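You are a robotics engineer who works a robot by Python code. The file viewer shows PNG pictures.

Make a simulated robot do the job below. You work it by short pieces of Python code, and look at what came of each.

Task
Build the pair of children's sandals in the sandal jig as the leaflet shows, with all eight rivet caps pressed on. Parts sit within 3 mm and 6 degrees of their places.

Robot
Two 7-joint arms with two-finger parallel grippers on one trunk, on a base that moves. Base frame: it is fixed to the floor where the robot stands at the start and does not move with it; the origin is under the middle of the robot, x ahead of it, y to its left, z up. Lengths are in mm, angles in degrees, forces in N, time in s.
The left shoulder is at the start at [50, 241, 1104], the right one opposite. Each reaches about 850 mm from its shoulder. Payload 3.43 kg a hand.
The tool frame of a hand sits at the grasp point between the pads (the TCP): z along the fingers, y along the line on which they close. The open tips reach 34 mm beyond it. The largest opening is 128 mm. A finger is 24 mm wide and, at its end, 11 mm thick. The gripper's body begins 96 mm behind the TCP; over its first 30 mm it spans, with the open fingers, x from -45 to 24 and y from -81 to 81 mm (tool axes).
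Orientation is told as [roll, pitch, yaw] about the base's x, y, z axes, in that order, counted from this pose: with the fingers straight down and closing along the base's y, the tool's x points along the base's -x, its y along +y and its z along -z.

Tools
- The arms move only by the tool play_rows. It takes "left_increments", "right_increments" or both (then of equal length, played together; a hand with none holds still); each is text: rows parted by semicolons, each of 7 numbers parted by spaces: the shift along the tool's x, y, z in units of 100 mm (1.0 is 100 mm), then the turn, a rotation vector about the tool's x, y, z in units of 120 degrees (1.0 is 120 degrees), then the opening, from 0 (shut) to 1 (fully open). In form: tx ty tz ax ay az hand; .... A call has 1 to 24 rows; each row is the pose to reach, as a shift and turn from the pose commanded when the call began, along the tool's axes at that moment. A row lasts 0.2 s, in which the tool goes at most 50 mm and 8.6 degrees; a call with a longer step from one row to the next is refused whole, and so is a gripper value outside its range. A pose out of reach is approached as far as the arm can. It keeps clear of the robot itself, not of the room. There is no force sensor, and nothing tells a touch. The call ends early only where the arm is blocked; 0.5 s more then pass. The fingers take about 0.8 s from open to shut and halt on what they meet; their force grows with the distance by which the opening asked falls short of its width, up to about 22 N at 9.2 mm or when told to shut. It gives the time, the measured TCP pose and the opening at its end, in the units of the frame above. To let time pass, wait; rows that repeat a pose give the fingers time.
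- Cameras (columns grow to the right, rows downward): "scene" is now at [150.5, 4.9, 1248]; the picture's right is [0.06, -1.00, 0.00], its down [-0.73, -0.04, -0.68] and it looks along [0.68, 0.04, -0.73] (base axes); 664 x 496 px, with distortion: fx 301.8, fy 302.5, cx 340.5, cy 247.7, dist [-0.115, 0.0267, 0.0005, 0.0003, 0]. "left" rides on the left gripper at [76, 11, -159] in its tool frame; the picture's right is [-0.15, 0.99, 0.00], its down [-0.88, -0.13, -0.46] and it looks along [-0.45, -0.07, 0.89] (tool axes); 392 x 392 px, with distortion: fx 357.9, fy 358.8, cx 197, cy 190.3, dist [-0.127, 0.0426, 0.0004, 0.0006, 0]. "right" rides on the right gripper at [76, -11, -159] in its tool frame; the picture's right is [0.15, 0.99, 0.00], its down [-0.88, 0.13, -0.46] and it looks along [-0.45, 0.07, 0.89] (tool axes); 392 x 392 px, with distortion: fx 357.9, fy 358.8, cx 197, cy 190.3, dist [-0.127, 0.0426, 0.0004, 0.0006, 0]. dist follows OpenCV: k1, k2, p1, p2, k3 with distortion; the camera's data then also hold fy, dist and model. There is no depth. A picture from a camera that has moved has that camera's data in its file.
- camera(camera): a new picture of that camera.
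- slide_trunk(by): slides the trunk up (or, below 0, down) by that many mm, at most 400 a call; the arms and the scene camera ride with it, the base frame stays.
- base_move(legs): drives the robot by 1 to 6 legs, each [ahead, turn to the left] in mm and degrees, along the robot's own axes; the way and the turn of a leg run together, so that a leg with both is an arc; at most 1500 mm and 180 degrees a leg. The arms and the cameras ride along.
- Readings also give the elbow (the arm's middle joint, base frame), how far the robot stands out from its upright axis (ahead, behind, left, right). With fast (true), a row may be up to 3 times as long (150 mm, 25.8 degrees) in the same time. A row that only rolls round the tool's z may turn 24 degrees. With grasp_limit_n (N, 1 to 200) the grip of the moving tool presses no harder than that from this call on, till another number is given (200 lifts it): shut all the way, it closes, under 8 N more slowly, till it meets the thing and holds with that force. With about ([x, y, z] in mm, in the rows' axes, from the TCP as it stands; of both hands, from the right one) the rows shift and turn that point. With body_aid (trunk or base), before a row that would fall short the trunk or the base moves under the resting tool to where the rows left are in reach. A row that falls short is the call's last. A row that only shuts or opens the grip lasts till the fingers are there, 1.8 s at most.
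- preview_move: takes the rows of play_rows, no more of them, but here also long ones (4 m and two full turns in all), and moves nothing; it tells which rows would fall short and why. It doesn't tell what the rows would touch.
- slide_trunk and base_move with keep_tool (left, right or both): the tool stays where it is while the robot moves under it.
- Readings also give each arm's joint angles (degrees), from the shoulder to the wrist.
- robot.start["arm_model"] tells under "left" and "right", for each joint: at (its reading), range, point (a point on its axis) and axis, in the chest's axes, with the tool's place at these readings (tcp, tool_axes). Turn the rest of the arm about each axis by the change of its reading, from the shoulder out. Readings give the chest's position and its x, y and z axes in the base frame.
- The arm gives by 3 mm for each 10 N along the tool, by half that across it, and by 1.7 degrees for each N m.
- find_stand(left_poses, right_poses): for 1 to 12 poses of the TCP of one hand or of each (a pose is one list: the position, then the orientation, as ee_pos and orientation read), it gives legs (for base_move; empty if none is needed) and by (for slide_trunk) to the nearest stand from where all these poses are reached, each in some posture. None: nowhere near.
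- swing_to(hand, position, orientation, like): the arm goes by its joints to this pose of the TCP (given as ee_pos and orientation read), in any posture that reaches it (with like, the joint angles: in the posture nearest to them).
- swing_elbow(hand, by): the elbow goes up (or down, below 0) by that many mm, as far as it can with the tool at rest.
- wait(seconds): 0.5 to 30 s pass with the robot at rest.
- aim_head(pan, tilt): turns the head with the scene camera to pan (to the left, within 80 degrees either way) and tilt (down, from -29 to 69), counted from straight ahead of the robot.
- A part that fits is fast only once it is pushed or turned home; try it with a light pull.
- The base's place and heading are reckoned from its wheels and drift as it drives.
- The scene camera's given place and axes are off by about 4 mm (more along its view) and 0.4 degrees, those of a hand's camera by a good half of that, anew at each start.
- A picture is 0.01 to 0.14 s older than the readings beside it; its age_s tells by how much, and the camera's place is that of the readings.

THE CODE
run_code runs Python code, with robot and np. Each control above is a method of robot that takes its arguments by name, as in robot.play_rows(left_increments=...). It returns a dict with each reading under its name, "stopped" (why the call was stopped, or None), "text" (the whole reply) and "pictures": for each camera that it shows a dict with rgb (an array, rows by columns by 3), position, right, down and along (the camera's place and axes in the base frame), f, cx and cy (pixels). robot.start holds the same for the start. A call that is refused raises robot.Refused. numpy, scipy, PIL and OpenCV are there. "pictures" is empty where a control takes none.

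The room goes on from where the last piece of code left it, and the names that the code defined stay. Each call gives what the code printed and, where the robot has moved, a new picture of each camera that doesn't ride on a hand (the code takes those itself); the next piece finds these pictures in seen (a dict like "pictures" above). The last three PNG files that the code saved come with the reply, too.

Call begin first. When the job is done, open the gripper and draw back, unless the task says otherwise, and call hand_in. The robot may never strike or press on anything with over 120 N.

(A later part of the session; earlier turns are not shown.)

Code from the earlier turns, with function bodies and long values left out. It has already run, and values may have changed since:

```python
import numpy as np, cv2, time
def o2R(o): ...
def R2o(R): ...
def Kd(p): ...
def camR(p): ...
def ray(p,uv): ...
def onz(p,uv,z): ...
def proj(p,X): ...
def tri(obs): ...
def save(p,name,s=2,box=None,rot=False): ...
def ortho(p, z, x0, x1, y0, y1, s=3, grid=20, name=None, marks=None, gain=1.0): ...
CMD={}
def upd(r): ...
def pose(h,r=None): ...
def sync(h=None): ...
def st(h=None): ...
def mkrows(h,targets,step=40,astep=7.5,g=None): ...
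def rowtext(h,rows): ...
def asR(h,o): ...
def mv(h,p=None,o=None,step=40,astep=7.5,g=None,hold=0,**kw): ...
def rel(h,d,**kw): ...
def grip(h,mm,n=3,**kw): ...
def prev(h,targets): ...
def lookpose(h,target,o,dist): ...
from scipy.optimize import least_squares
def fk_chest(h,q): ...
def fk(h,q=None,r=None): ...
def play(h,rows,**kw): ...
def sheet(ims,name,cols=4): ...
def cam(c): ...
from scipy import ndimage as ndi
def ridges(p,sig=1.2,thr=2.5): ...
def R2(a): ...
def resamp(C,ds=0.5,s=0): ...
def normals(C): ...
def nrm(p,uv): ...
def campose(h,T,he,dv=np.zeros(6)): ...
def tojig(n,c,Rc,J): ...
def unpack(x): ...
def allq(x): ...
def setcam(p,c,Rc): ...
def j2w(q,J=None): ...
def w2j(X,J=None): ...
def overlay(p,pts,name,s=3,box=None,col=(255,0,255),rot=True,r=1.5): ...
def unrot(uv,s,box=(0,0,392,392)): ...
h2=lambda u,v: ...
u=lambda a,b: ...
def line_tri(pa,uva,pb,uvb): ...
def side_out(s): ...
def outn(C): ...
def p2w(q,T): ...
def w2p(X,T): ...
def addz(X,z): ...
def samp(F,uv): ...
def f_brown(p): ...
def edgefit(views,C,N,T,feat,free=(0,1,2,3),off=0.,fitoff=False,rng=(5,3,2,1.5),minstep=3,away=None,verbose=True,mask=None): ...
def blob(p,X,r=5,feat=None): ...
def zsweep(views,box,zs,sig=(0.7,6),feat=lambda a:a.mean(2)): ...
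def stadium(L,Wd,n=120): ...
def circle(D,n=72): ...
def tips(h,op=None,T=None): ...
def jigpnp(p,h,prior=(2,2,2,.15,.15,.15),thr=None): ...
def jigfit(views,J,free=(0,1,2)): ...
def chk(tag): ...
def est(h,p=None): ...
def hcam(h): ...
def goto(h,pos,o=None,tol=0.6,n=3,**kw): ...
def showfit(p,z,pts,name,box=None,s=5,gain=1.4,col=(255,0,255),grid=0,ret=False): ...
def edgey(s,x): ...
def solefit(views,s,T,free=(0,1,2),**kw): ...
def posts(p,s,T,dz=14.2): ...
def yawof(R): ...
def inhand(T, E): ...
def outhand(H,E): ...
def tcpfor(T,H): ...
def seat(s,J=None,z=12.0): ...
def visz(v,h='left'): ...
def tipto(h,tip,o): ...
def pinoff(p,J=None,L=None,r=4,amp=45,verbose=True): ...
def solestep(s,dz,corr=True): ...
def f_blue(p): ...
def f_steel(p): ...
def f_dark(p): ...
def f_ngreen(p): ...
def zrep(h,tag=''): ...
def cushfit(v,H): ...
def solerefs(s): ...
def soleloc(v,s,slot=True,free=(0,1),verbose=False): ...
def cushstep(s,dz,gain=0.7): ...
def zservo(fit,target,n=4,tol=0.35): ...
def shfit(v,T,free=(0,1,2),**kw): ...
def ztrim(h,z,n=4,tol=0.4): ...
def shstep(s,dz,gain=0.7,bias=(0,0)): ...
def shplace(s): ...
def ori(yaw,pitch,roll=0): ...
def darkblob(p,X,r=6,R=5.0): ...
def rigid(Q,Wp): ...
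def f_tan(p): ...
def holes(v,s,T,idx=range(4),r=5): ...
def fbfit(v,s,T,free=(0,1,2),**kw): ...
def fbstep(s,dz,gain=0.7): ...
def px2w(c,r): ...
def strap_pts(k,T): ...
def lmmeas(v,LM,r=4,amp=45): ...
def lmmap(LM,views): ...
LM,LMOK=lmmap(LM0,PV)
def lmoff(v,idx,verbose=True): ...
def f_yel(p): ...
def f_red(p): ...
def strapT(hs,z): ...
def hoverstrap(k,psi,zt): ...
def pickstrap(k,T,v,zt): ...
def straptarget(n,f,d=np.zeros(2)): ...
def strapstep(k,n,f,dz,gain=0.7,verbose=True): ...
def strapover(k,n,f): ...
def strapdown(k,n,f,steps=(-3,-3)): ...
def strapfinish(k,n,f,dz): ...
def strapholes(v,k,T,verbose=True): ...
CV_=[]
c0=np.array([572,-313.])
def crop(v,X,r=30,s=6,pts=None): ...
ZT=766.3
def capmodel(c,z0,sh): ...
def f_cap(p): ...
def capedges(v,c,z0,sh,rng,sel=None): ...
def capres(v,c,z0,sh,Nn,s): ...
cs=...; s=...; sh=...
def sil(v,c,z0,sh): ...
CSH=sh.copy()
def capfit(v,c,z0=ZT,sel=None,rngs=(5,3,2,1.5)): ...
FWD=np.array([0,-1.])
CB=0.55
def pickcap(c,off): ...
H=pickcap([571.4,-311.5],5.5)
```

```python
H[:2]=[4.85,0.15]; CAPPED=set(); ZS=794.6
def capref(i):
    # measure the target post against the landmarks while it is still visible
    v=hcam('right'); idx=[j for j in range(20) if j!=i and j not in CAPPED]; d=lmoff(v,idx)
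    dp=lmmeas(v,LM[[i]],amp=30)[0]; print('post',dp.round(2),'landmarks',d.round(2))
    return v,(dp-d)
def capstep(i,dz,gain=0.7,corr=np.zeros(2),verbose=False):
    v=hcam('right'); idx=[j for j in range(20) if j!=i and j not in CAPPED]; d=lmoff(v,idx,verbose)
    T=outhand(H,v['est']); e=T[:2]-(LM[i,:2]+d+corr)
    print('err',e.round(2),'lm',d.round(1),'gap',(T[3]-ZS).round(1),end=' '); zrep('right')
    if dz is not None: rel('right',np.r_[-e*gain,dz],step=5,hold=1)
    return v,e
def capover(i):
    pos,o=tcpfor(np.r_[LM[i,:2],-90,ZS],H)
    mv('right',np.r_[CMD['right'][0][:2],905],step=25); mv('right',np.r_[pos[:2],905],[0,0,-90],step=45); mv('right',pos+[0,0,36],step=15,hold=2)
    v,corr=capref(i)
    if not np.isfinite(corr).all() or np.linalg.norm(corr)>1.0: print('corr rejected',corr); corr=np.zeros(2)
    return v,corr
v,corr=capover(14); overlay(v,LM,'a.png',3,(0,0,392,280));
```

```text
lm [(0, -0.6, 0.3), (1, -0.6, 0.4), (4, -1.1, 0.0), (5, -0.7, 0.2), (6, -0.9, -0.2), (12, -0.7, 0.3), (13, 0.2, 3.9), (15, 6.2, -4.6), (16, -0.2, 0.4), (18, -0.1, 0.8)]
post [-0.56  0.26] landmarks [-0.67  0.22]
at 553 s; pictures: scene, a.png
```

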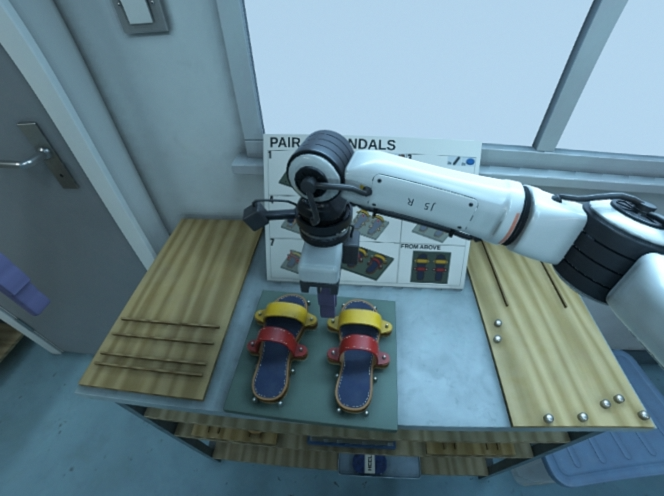

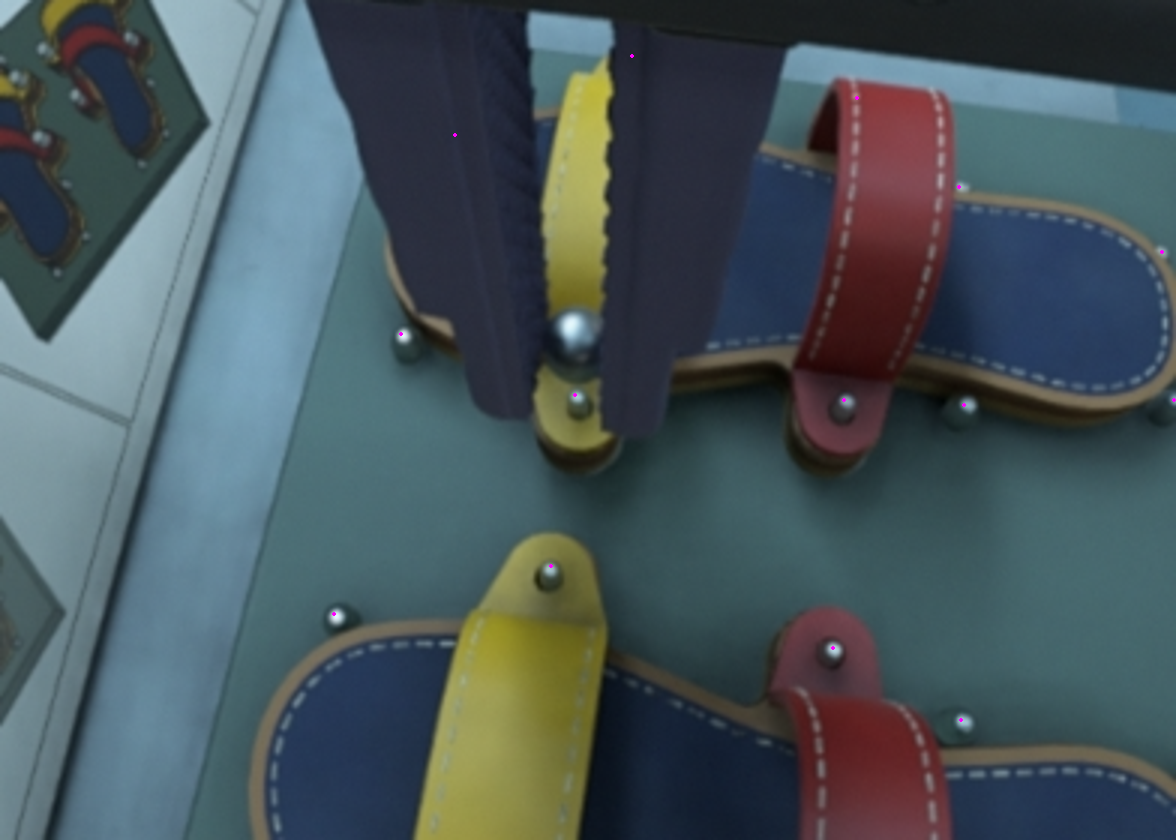

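```python
def capalign(i,corr):
    capstep(i,-16,corr=corr); capstep(i,-6,corr=corr); 
    v,e=capstep(i,None,corr=corr); gap=outhand(H,v['est'])[3]-ZS
    rel('right',np.r_[-e*0.7,10.8-gap],step=5,hold=1)
    for k in range(5):
        v,e=capstep(i,None,corr=corr)
        if np.linalg.norm(e)<0.5: break
        rel('right',np.r_[-e*0.7,0],hold=1)
    return v,e
v,e=capalign(14,corr); ims=[v]
for dz in (-3,-3):
    rel('right',[0,0,dz],step=3,hold=1); v,e=capstep(14,None,corr=corr); ims.append(v)
sheet([overlay(q,None,None,7,(160,100,240,185)) for q in ims],'a.png',3)
```

```text
err [-0.72  0.76] lm [-0.7  0.2] gap 35.7  cmd [580.7 130.7 870.3] read [580.1 130.8 869.8] fk [578.7 132.  869.5]
err [-0.95  0.78] lm [-0.2  0.2] gap 19.7  cmd [581.2 130.1 854.3] read [579.8 131.1 853.8] fk [579.4 131.9 854.3]
err [ 0.77 -0.26] lm [-0.9  0.2] gap 14.1  cmd [581.8 129.6 848.3] read [581.2 130.8 848.3] fk [579.8 130.8 848.3]
err [-0.5   0.84] lm [-0.4 -0. ] gap 10.7  cmd [581.3 129.8 845. ] read [580.6 131.  845. ] fk [579.4 131.8 844.7]
err [ 0.66 -0.19] lm [-0.6  0.3] gap 10.5  cmd [581.7 129.2 845. ] read [580.8 131.8 844.7] fk [580.5 130.7 844.4]
err [ 0.7  -0.19] lm [-0.7  0.3] gap 10.5  cmd [581.2 129.3 845. ] read [580.9 131.8 844.8] fk [580.5 130.7 844.4]
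err [-0.46  0.71] lm [-0.6  0.3] gap 10.4  cmd [580.7 129.4 845. ] read [579.6 132.  844.2] fk [579.5 131.7 844.6]
err [-0.28 -0.25] lm [-0.6 -0. ] gap 10.7  cmd [581. 129. 845.] read [580.3 129.9 844.8] fk [579.7 130.6 844.6]
err [-0.28 -0.56] lm [-0.9  0.6] gap 7.1  cmd [581. 129. 842.] read [580.  130.3 840.4] fk [578.9 131.4 841.4]
err [-0.23 -0.42] lm [-0.9  0.3] gap 4.8  cmd [581. 129. 839.] read [580.1 130.4 839.1] fk [579.1 131.1 838.9]
at 559 s; pictures: scene, a.png
```

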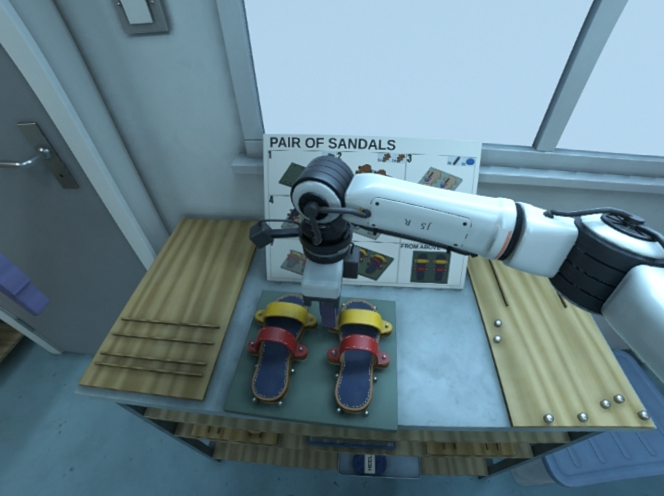

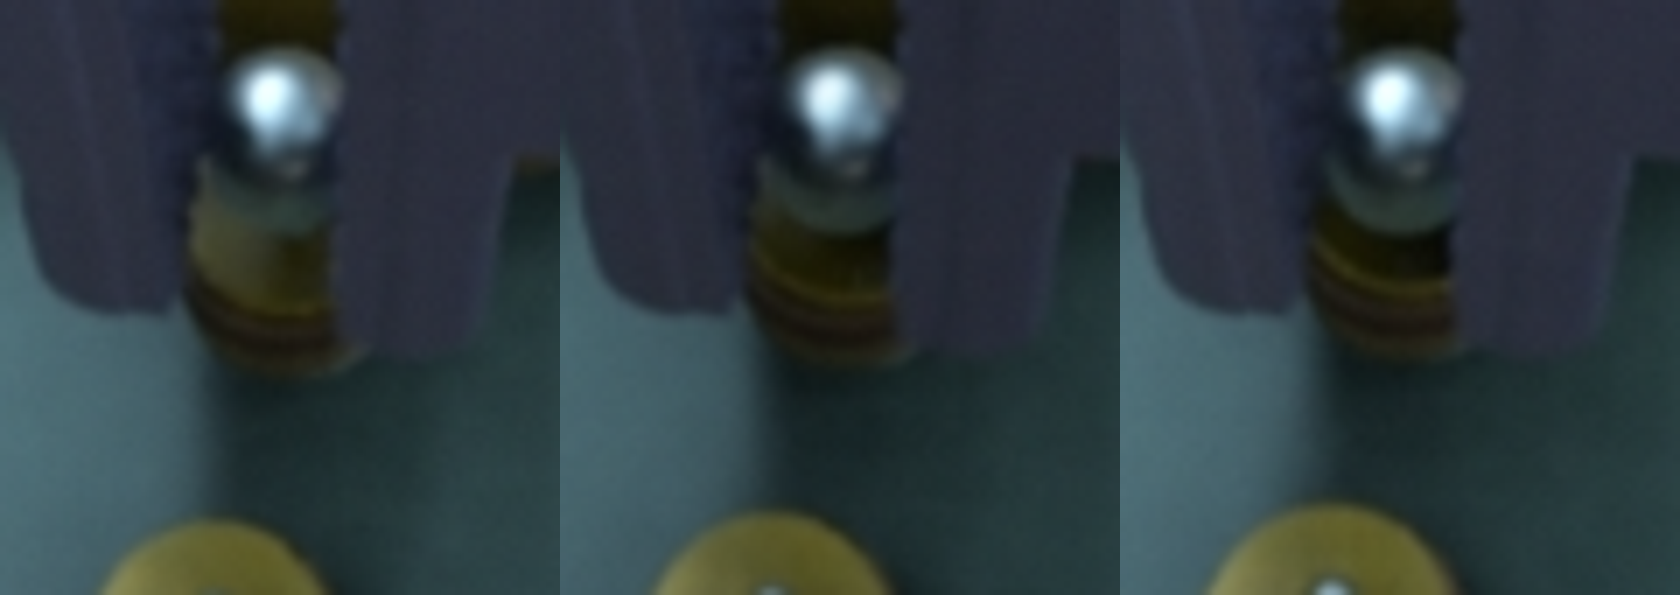

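```python
def lmpnp(v,i=None):
    idx=[j for j in range(20) if j!=i and j not in CAPPED and LMOK[j]]; d=lmmeas(v,LM[idx]); m=np.nanmedian(d,0); ok=np.linalg.norm(d-m,axis=1)<1.6
    X=LM[idx][ok]; Xm=X.copy(); Xm[:,:2]+=d[ok]; uv=proj(v,Xm).reshape(-1,2)
    s=least_squares(lambda t:(proj(v,X-t).reshape(-1,2)-uv).ravel(),np.zeros(3),loss='soft_l1',f_scale=.3)
    return v['est'][0]+s.x,int(ok.sum())
def zlog(i,ims=None):
    v=hcam('right'); t,n=lmpnp(v,i); c=CMD['right'][0]
    print('cmd z %.1f  vis %s n %d  read z %.1f fk z %.1f  capgap %.1f  over %.1f'%(c[2],t.round(2),n,pose('right')[0][2],fk('right')[0][2],t[2]+H[3]-ZS,t[2]-c[2]))
    if ims is not None: ims.append(v)
    return t
for q in ims: print(lmpnp(q,14),q['cmd']['right'][0])
ims=[]
for k in range(5):
    rel('right',[0,0,-2],step=2,hold=1); zlog(14,ims)
sheet([overlay(q,None,None,5,(160,100,240,185)) for q in ims],'a.png',5)
```

```text
(array([580.45267602, 130.30702313, 844.73522707]), 7) [581.03312613 128.95006817 845.01058137]
(array([580.4924441 , 130.13959934, 841.5869614 ]), 7) [581.03312613 128.95006817 842.01058137]
(array([580.53641284, 130.26737272, 839.19680643]), 7) [581.03312613 128.95006817 839.01058137]
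cmd z 837.0  vis [580.42 130.03 837.28] n 7  read z 836.7 fk z 837.0  capgap 3.0  over 0.3
cmd z 835.0  vis [580.39 130.   834.92] n 7  read z 834.2 fk z 835.1  capgap 0.6  over -0.1
cmd z 833.0  vis [580.27 129.96 833.21] n 7  read z 834.6 fk z 833.1  capgap -1.1  over 0.2
cmd z 831.0  vis [580.27 130.17 833.26] n 7  read z 834.6 fk z 832.8  capgap -1.1  over 2.3
cmd z 829.0  vis [580.3  130.16 833.3 ] n 7  read z 834.6 fk z 832.3  capgap -1.0  over 4.3
at 562 s; pictures: scene, a.png
```

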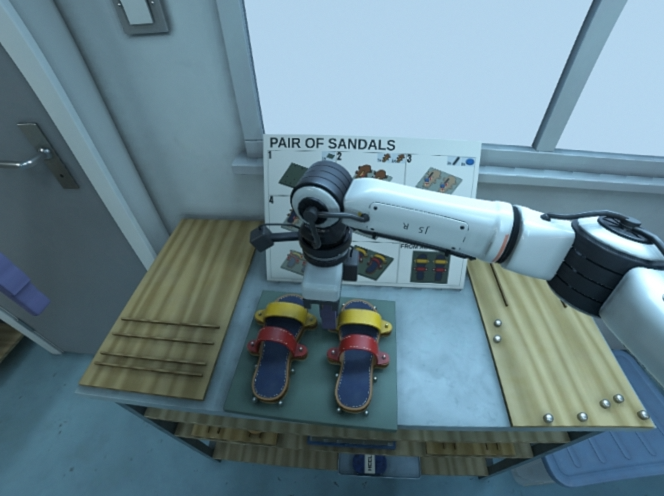

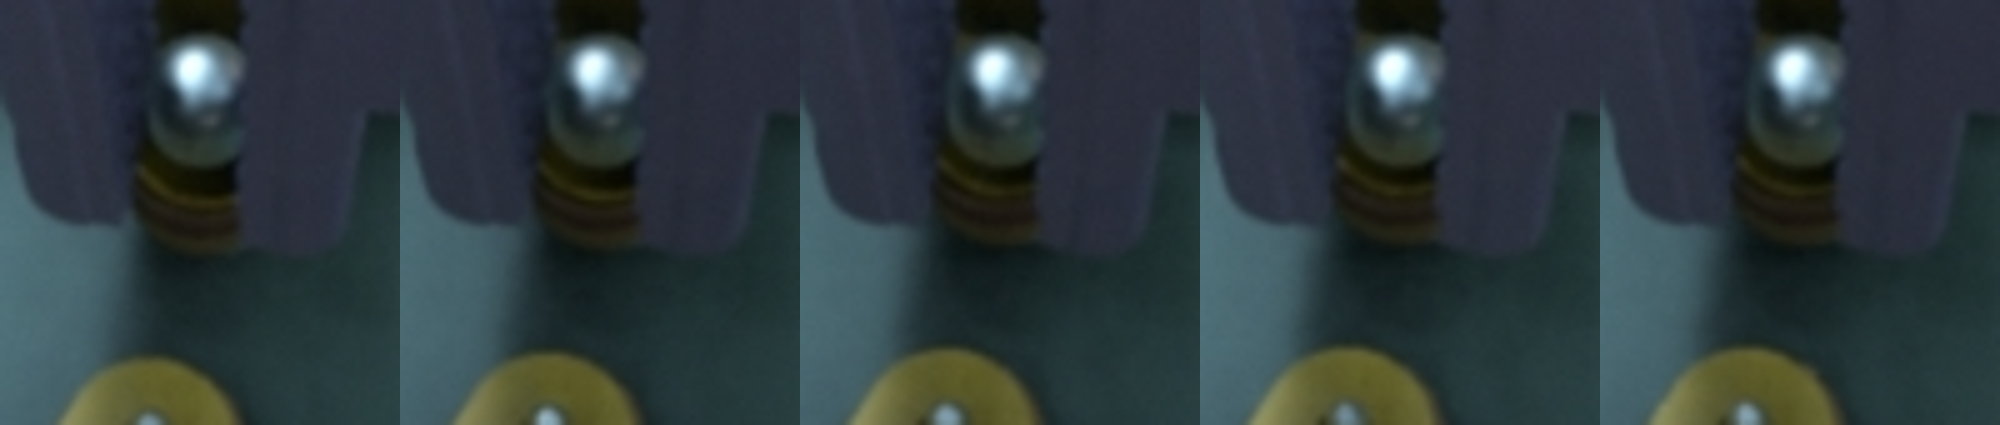

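```python
ims=[]
for k in range(3):
    rel('right',[0,0,-1.7],step=2,hold=1); zlog(14,ims)
mv('right',np.r_[CMD['right'][0][:2],833.3],step=4,hold=1); zlog(14,ims)
def lift_test(i,dz=3.5):
    v0=hcam('right'); rel('right',[0,0,dz],step=2,hold=2); v1=hcam('right')
    return v0,v1
v0,v1=lift_test(14); zlog(14,ims)
print(lmmeas(v0,LM).round(1).tolist()); print(lmmeas(v1,LM).round(1).tolist())
sheet([overlay(q,None,None,5,(160,100,240,185)) for q in ims],'a.png',5)
sheet([overlay(q,None,None,3,(0,60,280,280)) for q in (v0,v1)],'b.png',2)
```

```text
cmd z 827.3  vis [580.24 130.2  833.29] n 7  read z 834.6 fk z 832.4  capgap -1.0  over 6.0
cmd z 825.6  vis [579.88 130.13 831.1 ] n 5  read z 829.8 fk z 831.1  capgap -3.2  over 5.5
cmd z 823.9  vis [580.06 130.03 830.38] n 5  read z 831.2 fk z 830.3  capgap -3.9  over 6.5
cmd z 833.3  vis [580.23 130.59 831.94] n 7  read z 831.8 fk z 832.7  capgap -2.4  over -1.4
cmd z 836.8  vis [580.21 129.69 836.13] n 6  read z 835.3 fk z 836.0  capgap 1.8  over -0.7
[[-0.4, -0.6], [-0.3, -0.2], [nan, nan], [nan, nan], [-1.2, -0.5], [-0.8, -0.3], [1.5, 4.8], [nan, nan], [nan, nan], [nan, nan], [nan, nan], [nan, nan], [-1.2, 0.1], [nan, nan], [0.6, -2.7], [nan, nan], [-0.2, -0.1], [nan, nan], [0.1, 0.2], [nan, nan]]
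[[-0.0, -0.1], [0.0, 0.1], [nan, nan], [nan, nan], [-0.5, 0.1], [-0.1, 0.1], [1.0, 2.0], [nan, nan], [nan, nan], [nan, nan], [nan, nan], [nan, nan], [-1.4, -1.8], [nan, nan], [1.3, -3.5], [nan, nan], [0.4, 0.3], [nan, nan], [0.5, 0.6], [nan, nan]]
at 565 s; pictures: scene, a.png, b.png
```

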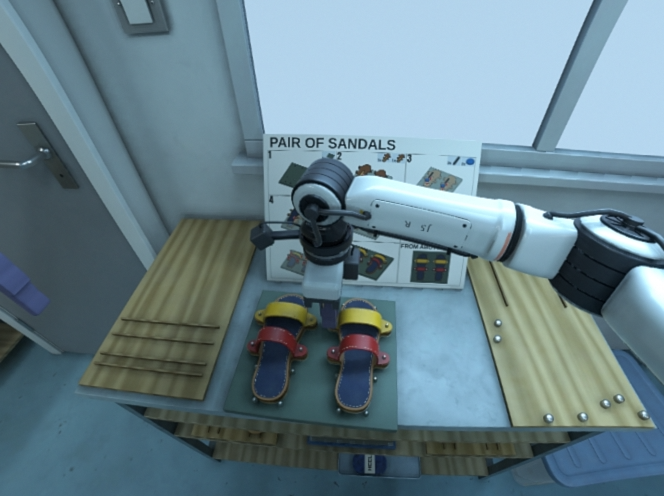

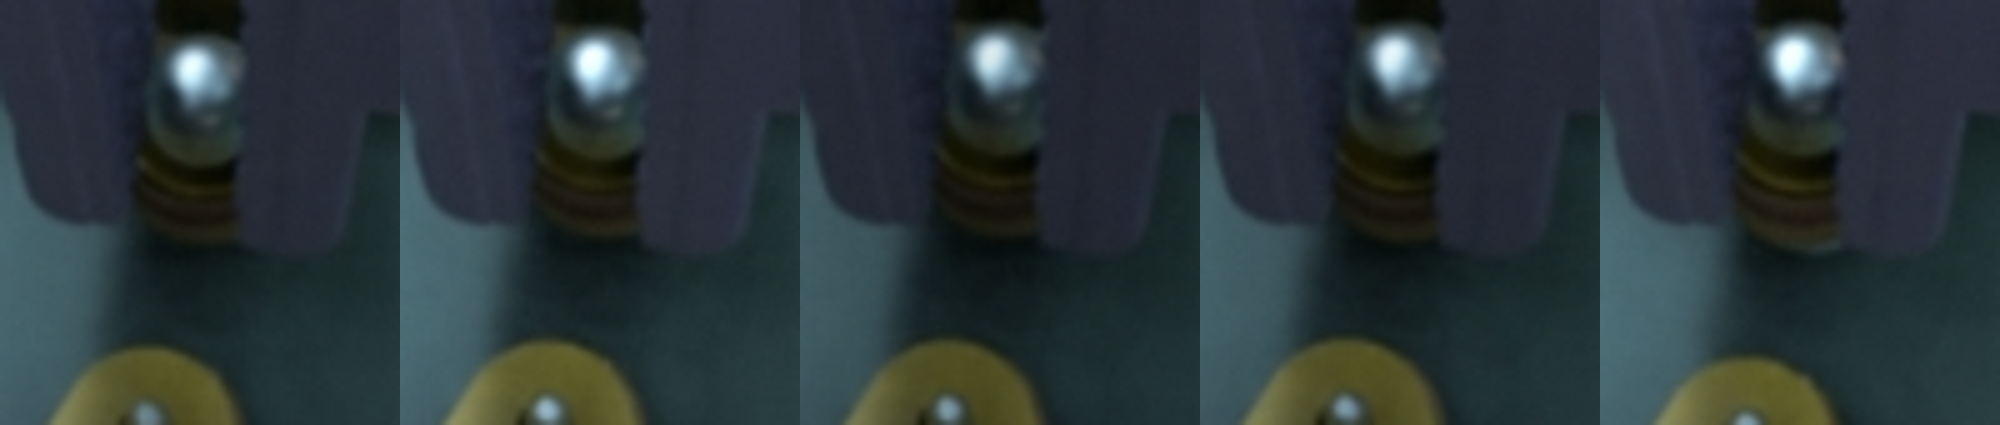

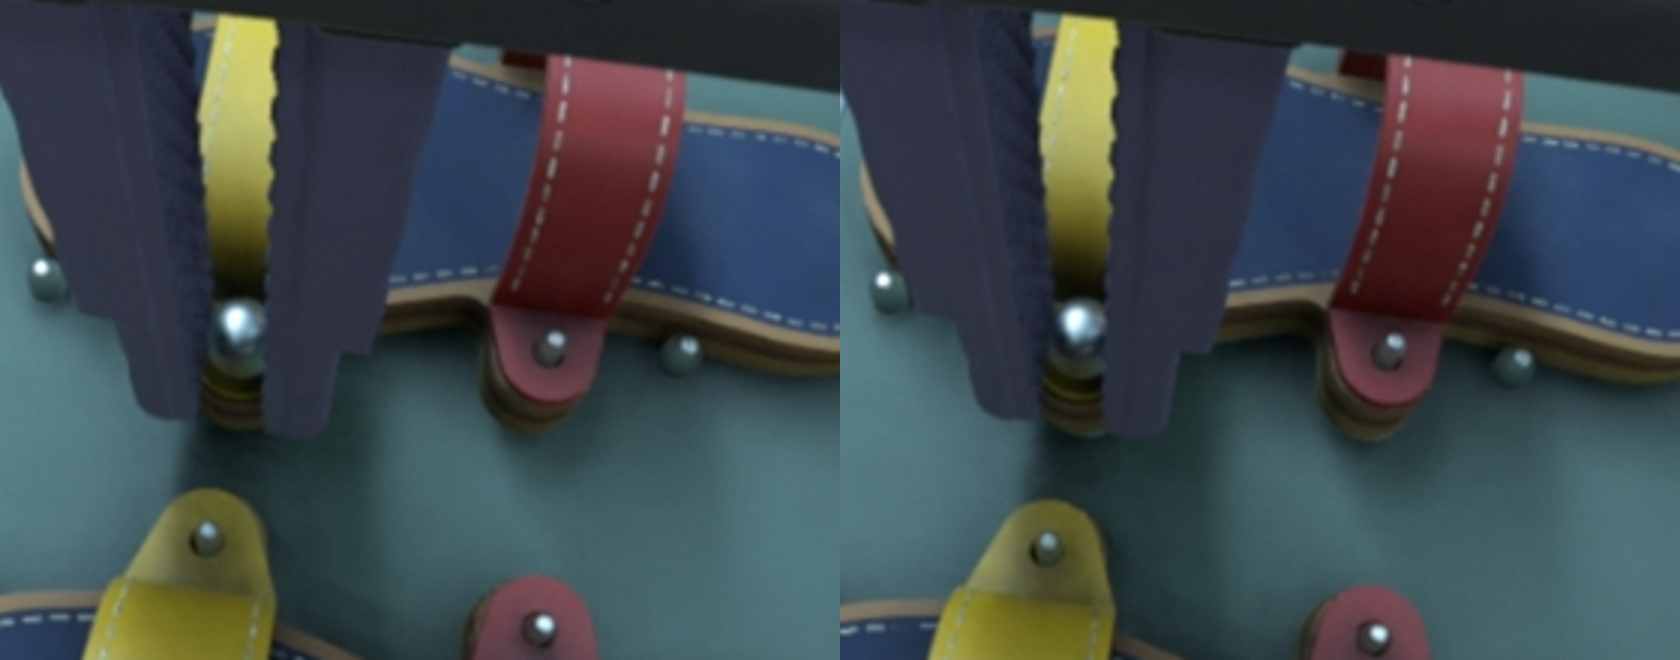

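```python
mv('right',np.r_[CMD['right'][0][:2],831.5],step=3,hold=1); zlog(14)
grip('right',22,n=3); rel('right',[0,0,15],step=6); rel('right',[0,0,20],step=15,g=40/128,hold=1); CAPPED.add(14)
v=hcam('right'); lmoff(v,[j for j in range(20) if j not in CAPPED]); overlay(v,LM,'a.png',3,(0,0,392,280))
H=pickcap([585,-177],5.5)
```

```text
cmd z 831.5  vis [579.79 130.2  831.76] n 7  read z 830.2 fk z 832.4  capgap -2.6  over 0.3
lm [(0, 3.4, 4.5), (1, -0.2, -0.4), (2, 0.0, -1.4), (4, -0.6, -0.5), (5, -0.1, -0.4), (6, -1.1, -0.9), (12, -0.9, -0.8), (15, -1.0, -1.6), (16, 0.2, -0.2), (18, 0.3, 0.0)]
cap [ 583.2  -178.58] 0.17 42
before [  5.69   0.76  -0.05 -38.04] 0.15 17  cmd [ 583.9 -175.   805.2] read [ 583.7 -174.1  803.3] fk [ 582.4 -174.   804.6]
open 12.2
closed [  5.32   0.75  -0.08 -38.05] 0.06 9
lifted [  5.71   0.1   -0.1  -38.04] 0.29 25
at 579 s; pictures: scene, a.png, b.png
```

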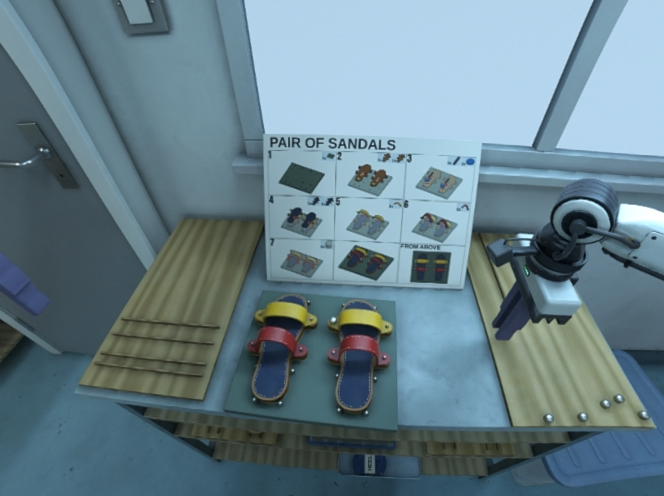

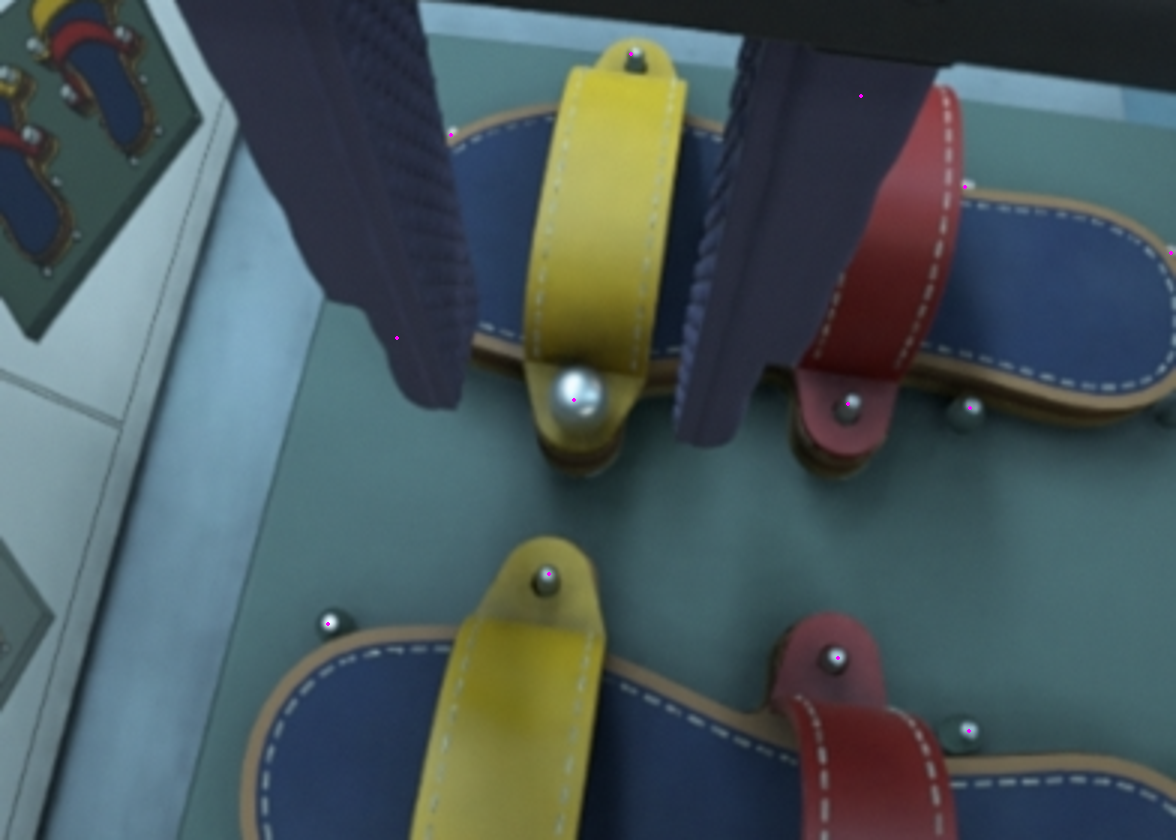

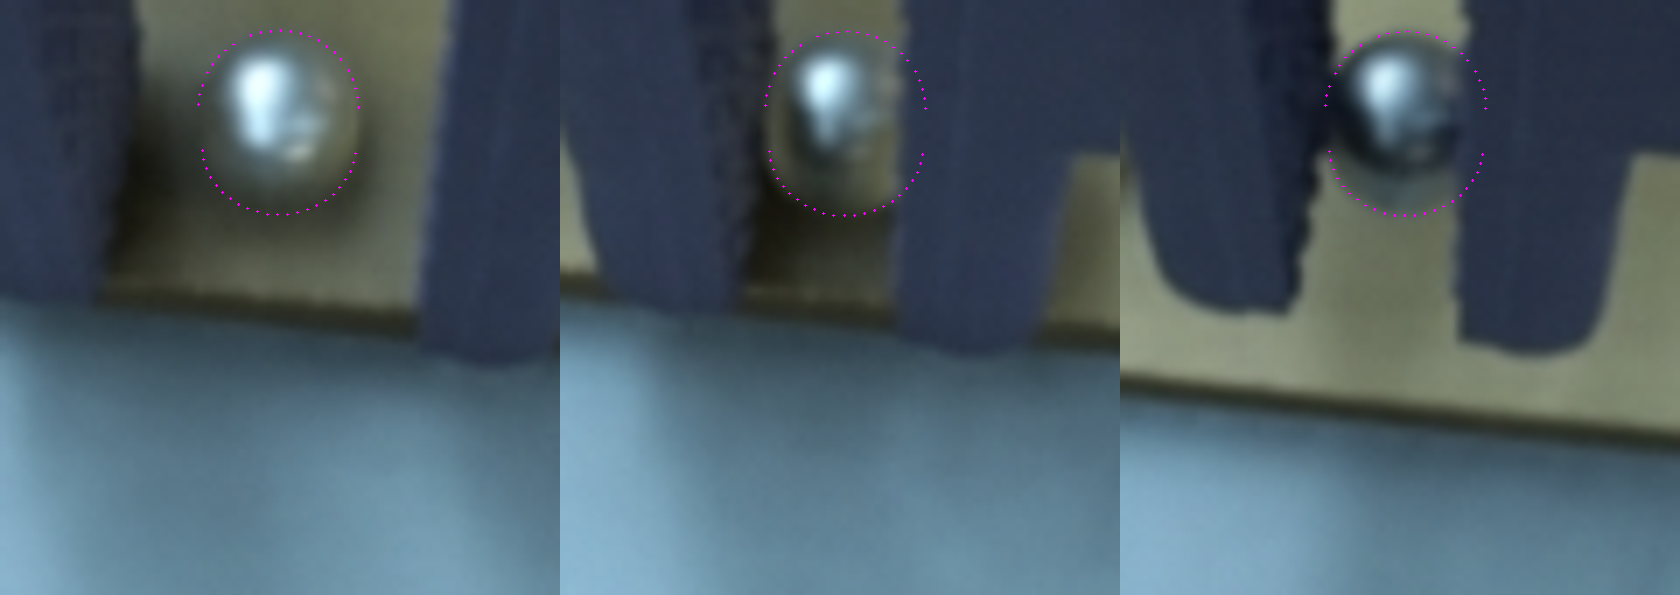

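```python
ZS=793.5; H[:2]=[5.7,0.15]
def capalign(i,corr):
    capstep(i,-15,corr=corr); capstep(i,-6,corr=corr); 
    v,e=capstep(i,None,corr=corr); gap=outhand(H,v['est'])[3]-ZS
    rel('right',np.r_[-e*0.7,11.8-gap],step=5,hold=1)
    for k in range(6):
        v,e=capstep(i,None,corr=corr)
        if np.linalg.norm(e)<0.65: break
        rel('right',np.r_[-e*0.5,0],hold=1)
    return v,e
v,corr=capover(12); v,e=capalign(12,corr); ims=[v]
for dz in (-3,-3,-3):
    rel('right',[0,0,dz],step=3,hold=1); t=zlog(12,ims)
    if t[2]-CMD['right'][0][2]>2: break
v0,v1=lift_test(12); zlog(12,ims)
sheet([overlay(q,None,None,5,(160,100,240,185)) for q in ims],'a.png',5)
sheet([overlay(q,None,None,3,(100,60,392,280)) for q in (v0,v1)],'b.png',2)
```

```text
lm [(0, -0.1, 0.2), (1, -0.1, 0.3), (4, -0.4, 0.2), (5, -0.1, 0.3), (6, -4.8, 3.3), (8, -0.3, 0.2), (16, 0.1, 0.5), (18, 0.3, 0.7)]
post [-1.26 -0.33] landmarks [-0.08  0.34]
corr rejected [-1.18087253 -0.66538808]
err [-0.52 -0.06] lm [-0.1  0.3] gap 35.3  cmd [520.8 123.7 867.5] read [520.4 123.5 866.2] fk [520.1 124.  866.7]
err [-0.67  1.12] lm [-0.4  0.1] gap 20.5  cmd [521.2 123.7 852.5] read [519.8 125.5 851.1] fk [519.4 124.9 851.7]
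err [-0.75  0.73] lm [0.  0.2] gap 15.4  cmd [521.7 122.9 846.5] read [520.5 125.3 847. ] fk [519.8 124.3 846.4]
err [-0.77  0.66] lm [-0.6  0.2] gap 11.0  cmd [522.2 122.4 842.9] read [518.7 124.9 842.1] fk [519.3 124.3 841.6]
err [ 0.35 -0.25] lm [-0.1 -0.1] gap 11.2  cmd [522.6 122.1 842.9] read [521.3 123.3 841.9] fk [520.9 123.3 842. ]
cmd z 839.9  vis [521.3  123.11 838.48] n 6  read z 838.3 fk z 838.4  capgap 6.9  over -1.5
cmd z 836.9  vis [521.2  123.25 838.02] n 6  read z 837.8 fk z 838.2  capgap 6.5  over 1.1
cmd z 833.9  vis [521.28 123.17 837.87] n 6  read z 839.4 fk z 837.6  capgap 6.3  over 3.9
cmd z 837.4  vis [520.44 122.02 836.62] n 6  read z 837.6 fk z 836.8  capgap 5.1  over -0.8
at 588 s; pictures: scene, a.png, b.png
```

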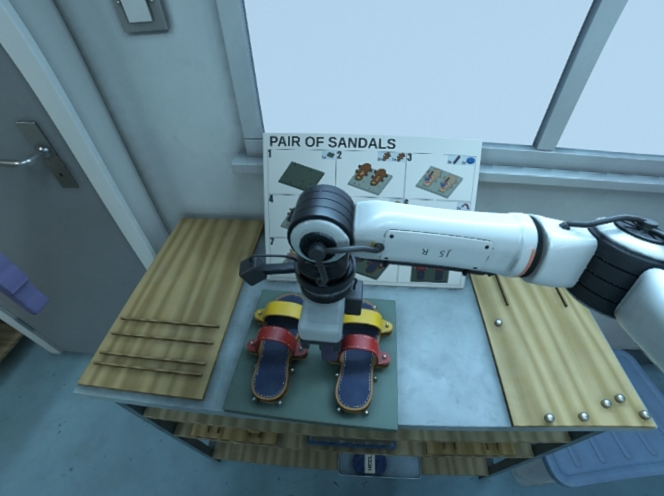

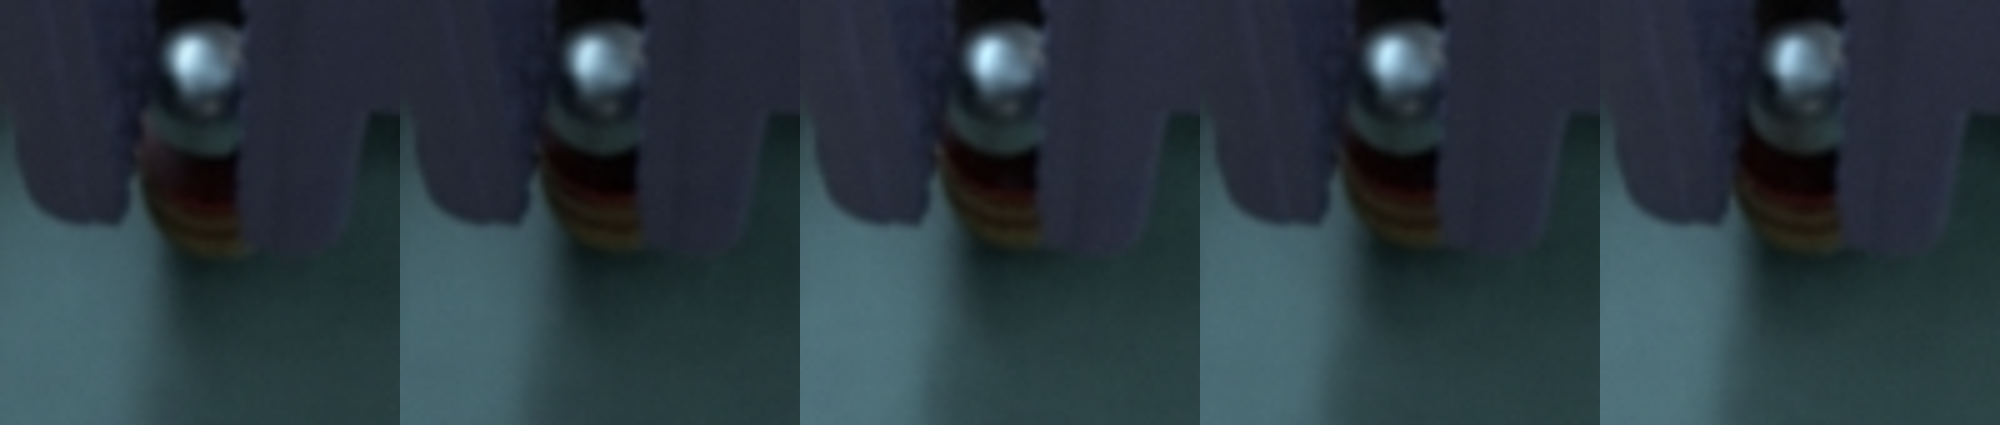

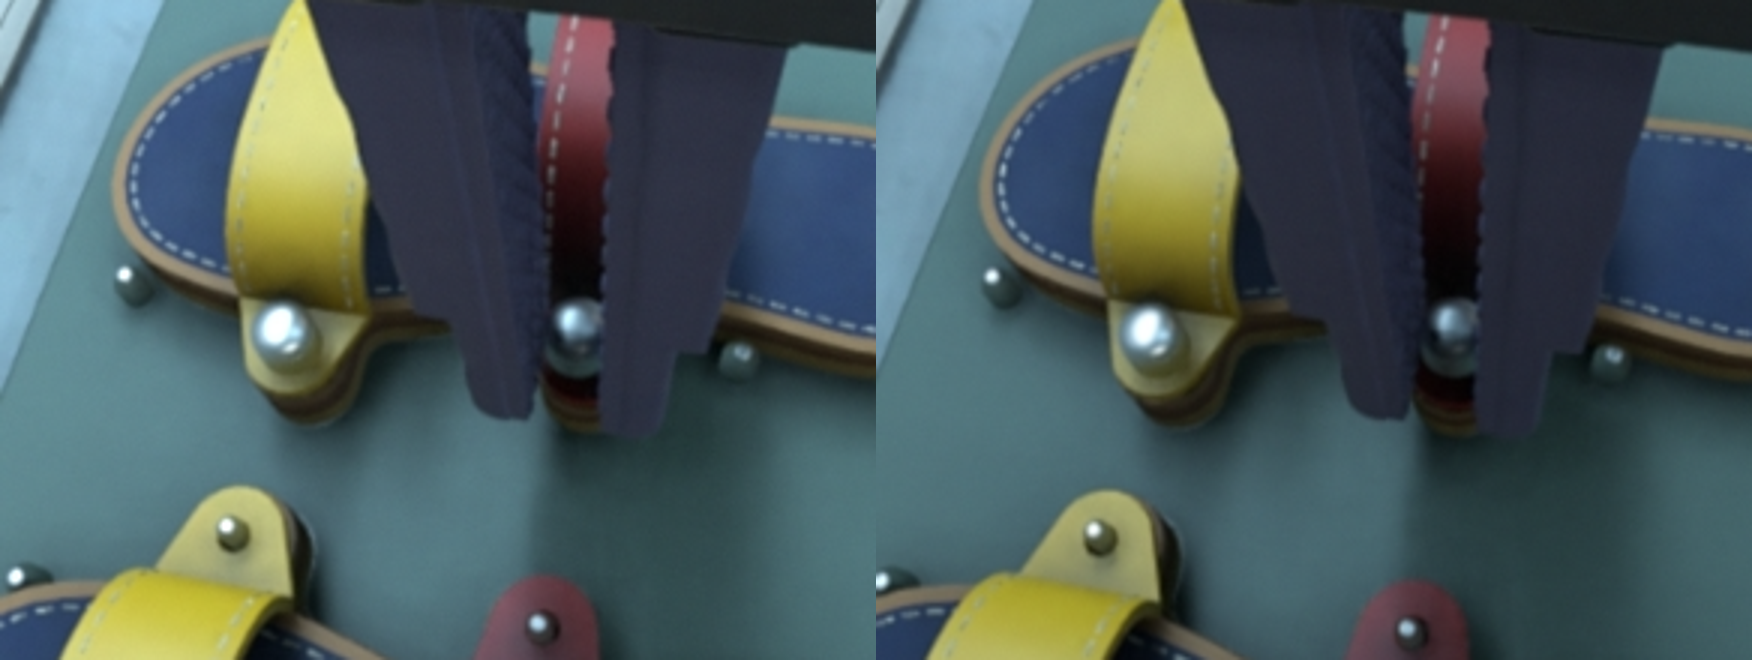

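```python
ims=[]
rel('right',[-1.0,-0.5,0],hold=1); zlog(12,ims)
rel('right',[0,0,-3.3],step=3,hold=1); zlog(12,ims)
v0,v1=lift_test(12,3); zlog(12,ims)
def capshift(v0,v1,X,r=14):
    # apparent motion of a patch around X between two pictures, on the plane of X
    box=(X[0]-r,X[0]+r,X[1]-r,X[1]+r); a,b=[ortho(q,X[2],*box,s=4).astype(np.float32).mean(2) for q in (v0,v1)]
    m=16; res=cv2.matchTemplate(b,a[m:-m,m:-m],cv2.TM_CCOEFF_NORMED); k=np.unravel_index(res.argmax(),res.shape); return -(np.array(k)-m)/4.
def pullreport(v0,v1,i,nb):
    idx=[j for j in range(12) if LMOK[j]]; d0=lmoff(v0,idx,False); d1=lmoff(v1,idx,False)
    print('hand rose',(lmpnp(v1,i)[0][2]-lmpnp(v0,i)[0][2]).round(1),' neighbour tab moved',(capshift(v0,v1,np.r_[LM[nb,:2],797])-(d1-d0)).round(2))
pullreport(v0,v1,12,14)
sheet([overlay(q,None,None,5,(160,100,240,185)) for q in ims],'a.png',5)
sheet([overlay(q,None,None,3,(100,60,392,280)) for q in (v0,v1)],'b.png',2)
```

```text
cmd z 837.4  vis [519.52 121.94 836.63] n 6  read z 837.7 fk z 836.5  capgap 5.1  over -0.8
cmd z 834.1  vis [519.86 122.52 832.98] n 6  read z 833.4 fk z 833.0  capgap 1.4  over -1.2
cmd z 837.1  vis [519.82 122.43 836.49] n 6  read z 837.4 fk z 836.5  capgap 5.0  over -0.7
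hand rose 3.5  neighbour tab moved [ 0.05 -0.13]
at 590 s; pictures: scene, a.png, b.png
```

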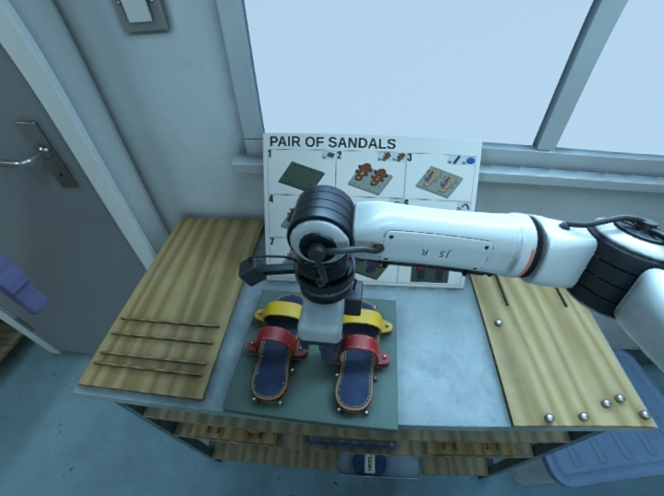

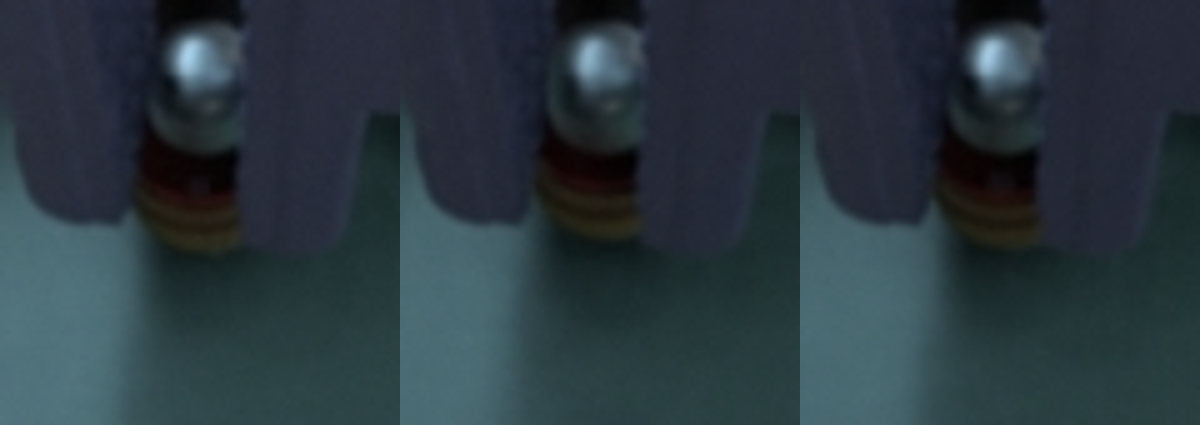

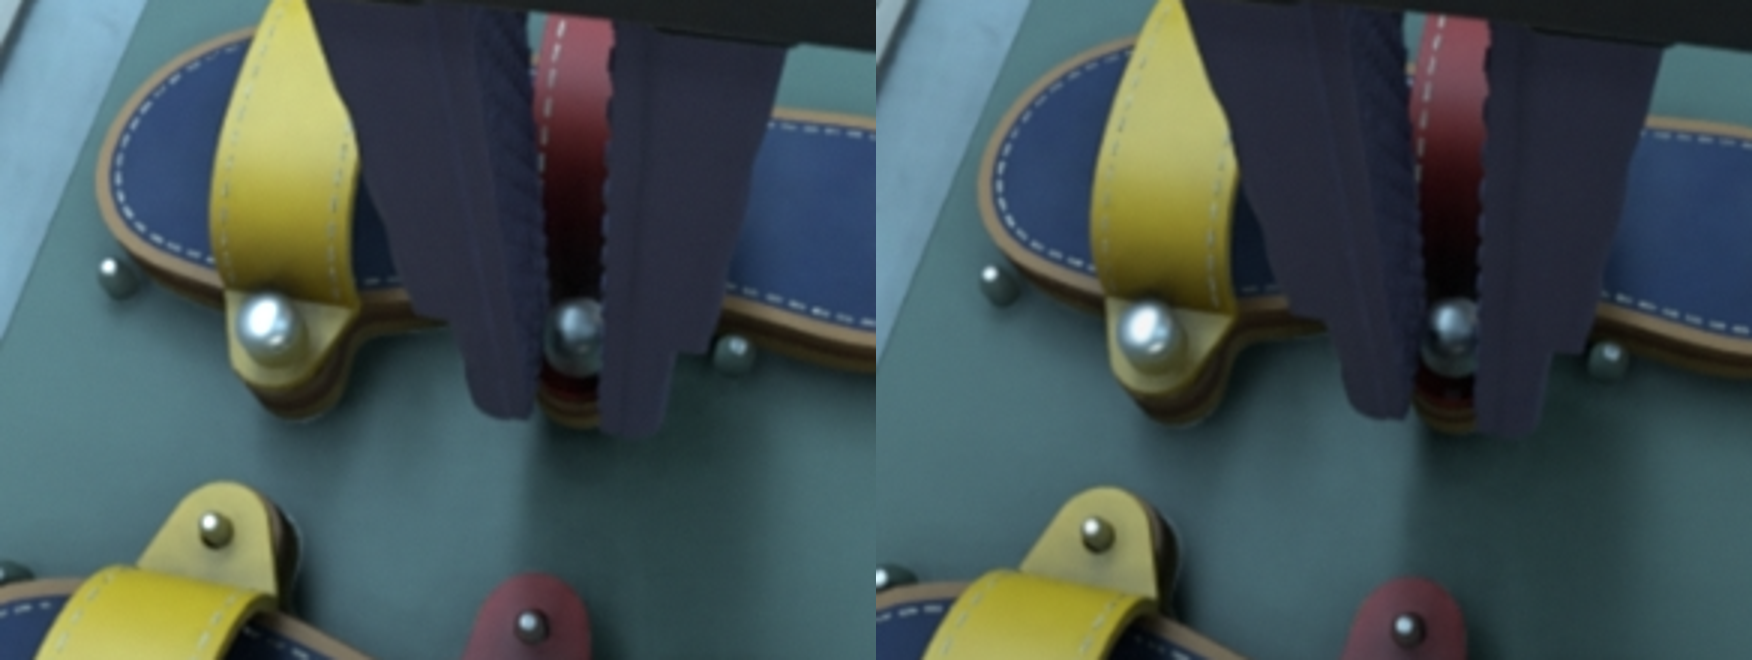

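```python
def cappress(i,nb,over=5.2):
    ims=[]; t=zlog(i); off=t[2]-CMD['right'][0][2]; zstop=ZS-H[3]
    mv('right',np.r_[CMD['right'][0][:2],zstop-off-1.5],step=2.5,hold=1); zlog(i,ims)
    mv('right',np.r_[CMD['right'][0][:2],zstop-off-over],step=2,hold=3); t=zlog(i,ims)
    mv('right',np.r_[CMD['right'][0][:2],t[2]-off-0.3],step=3,hold=1); zlog(i,ims); zb=CMD['right'][0][2]
    v0,v1=lift_test(i,3); pullreport(v0,v1,i,nb); ims.append(v1)
    mv('right',np.r_[CMD['right'][0][:2],zb-0.5],step=2,hold=1); zlog(i,ims)
    sheet([overlay(q,None,None,5,(160,100,240,200)) for q in ims],'a.png',5)
    sheet([overlay(q,None,None,2.2,(0,30,392,280)) for q in (v0,v1)],'b.png',2)
cappress(12,14)
```

```text
cmd z 837.1  vis [519.83 122.43 836.5 ] n 6  read z 837.4 fk z 836.5  capgap 5.0  over -0.6
cmd z 830.7  vis [519.75 122.36 830.71] n 6  read z 831.4 fk z 830.8  capgap -0.8  over 0.0
cmd z 827.0  vis [519.71 122.39 830.8 ] n 6  read z 831.4 fk z 830.9  capgap -0.7  over 3.8
cmd z 831.1  vis [519.78 121.83 831.32] n 6  read z 831.1 fk z 831.1  capgap -0.2  over 0.2
hand rose 1.2  neighbour tab moved [ 0.6  -0.29]
cmd z 830.6  vis [519.69 121.96 831.34] n 6  read z 830.7 fk z 831.4  capgap -0.2  over 0.7
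at 595 s; pictures: scene, a.png, b.png
```

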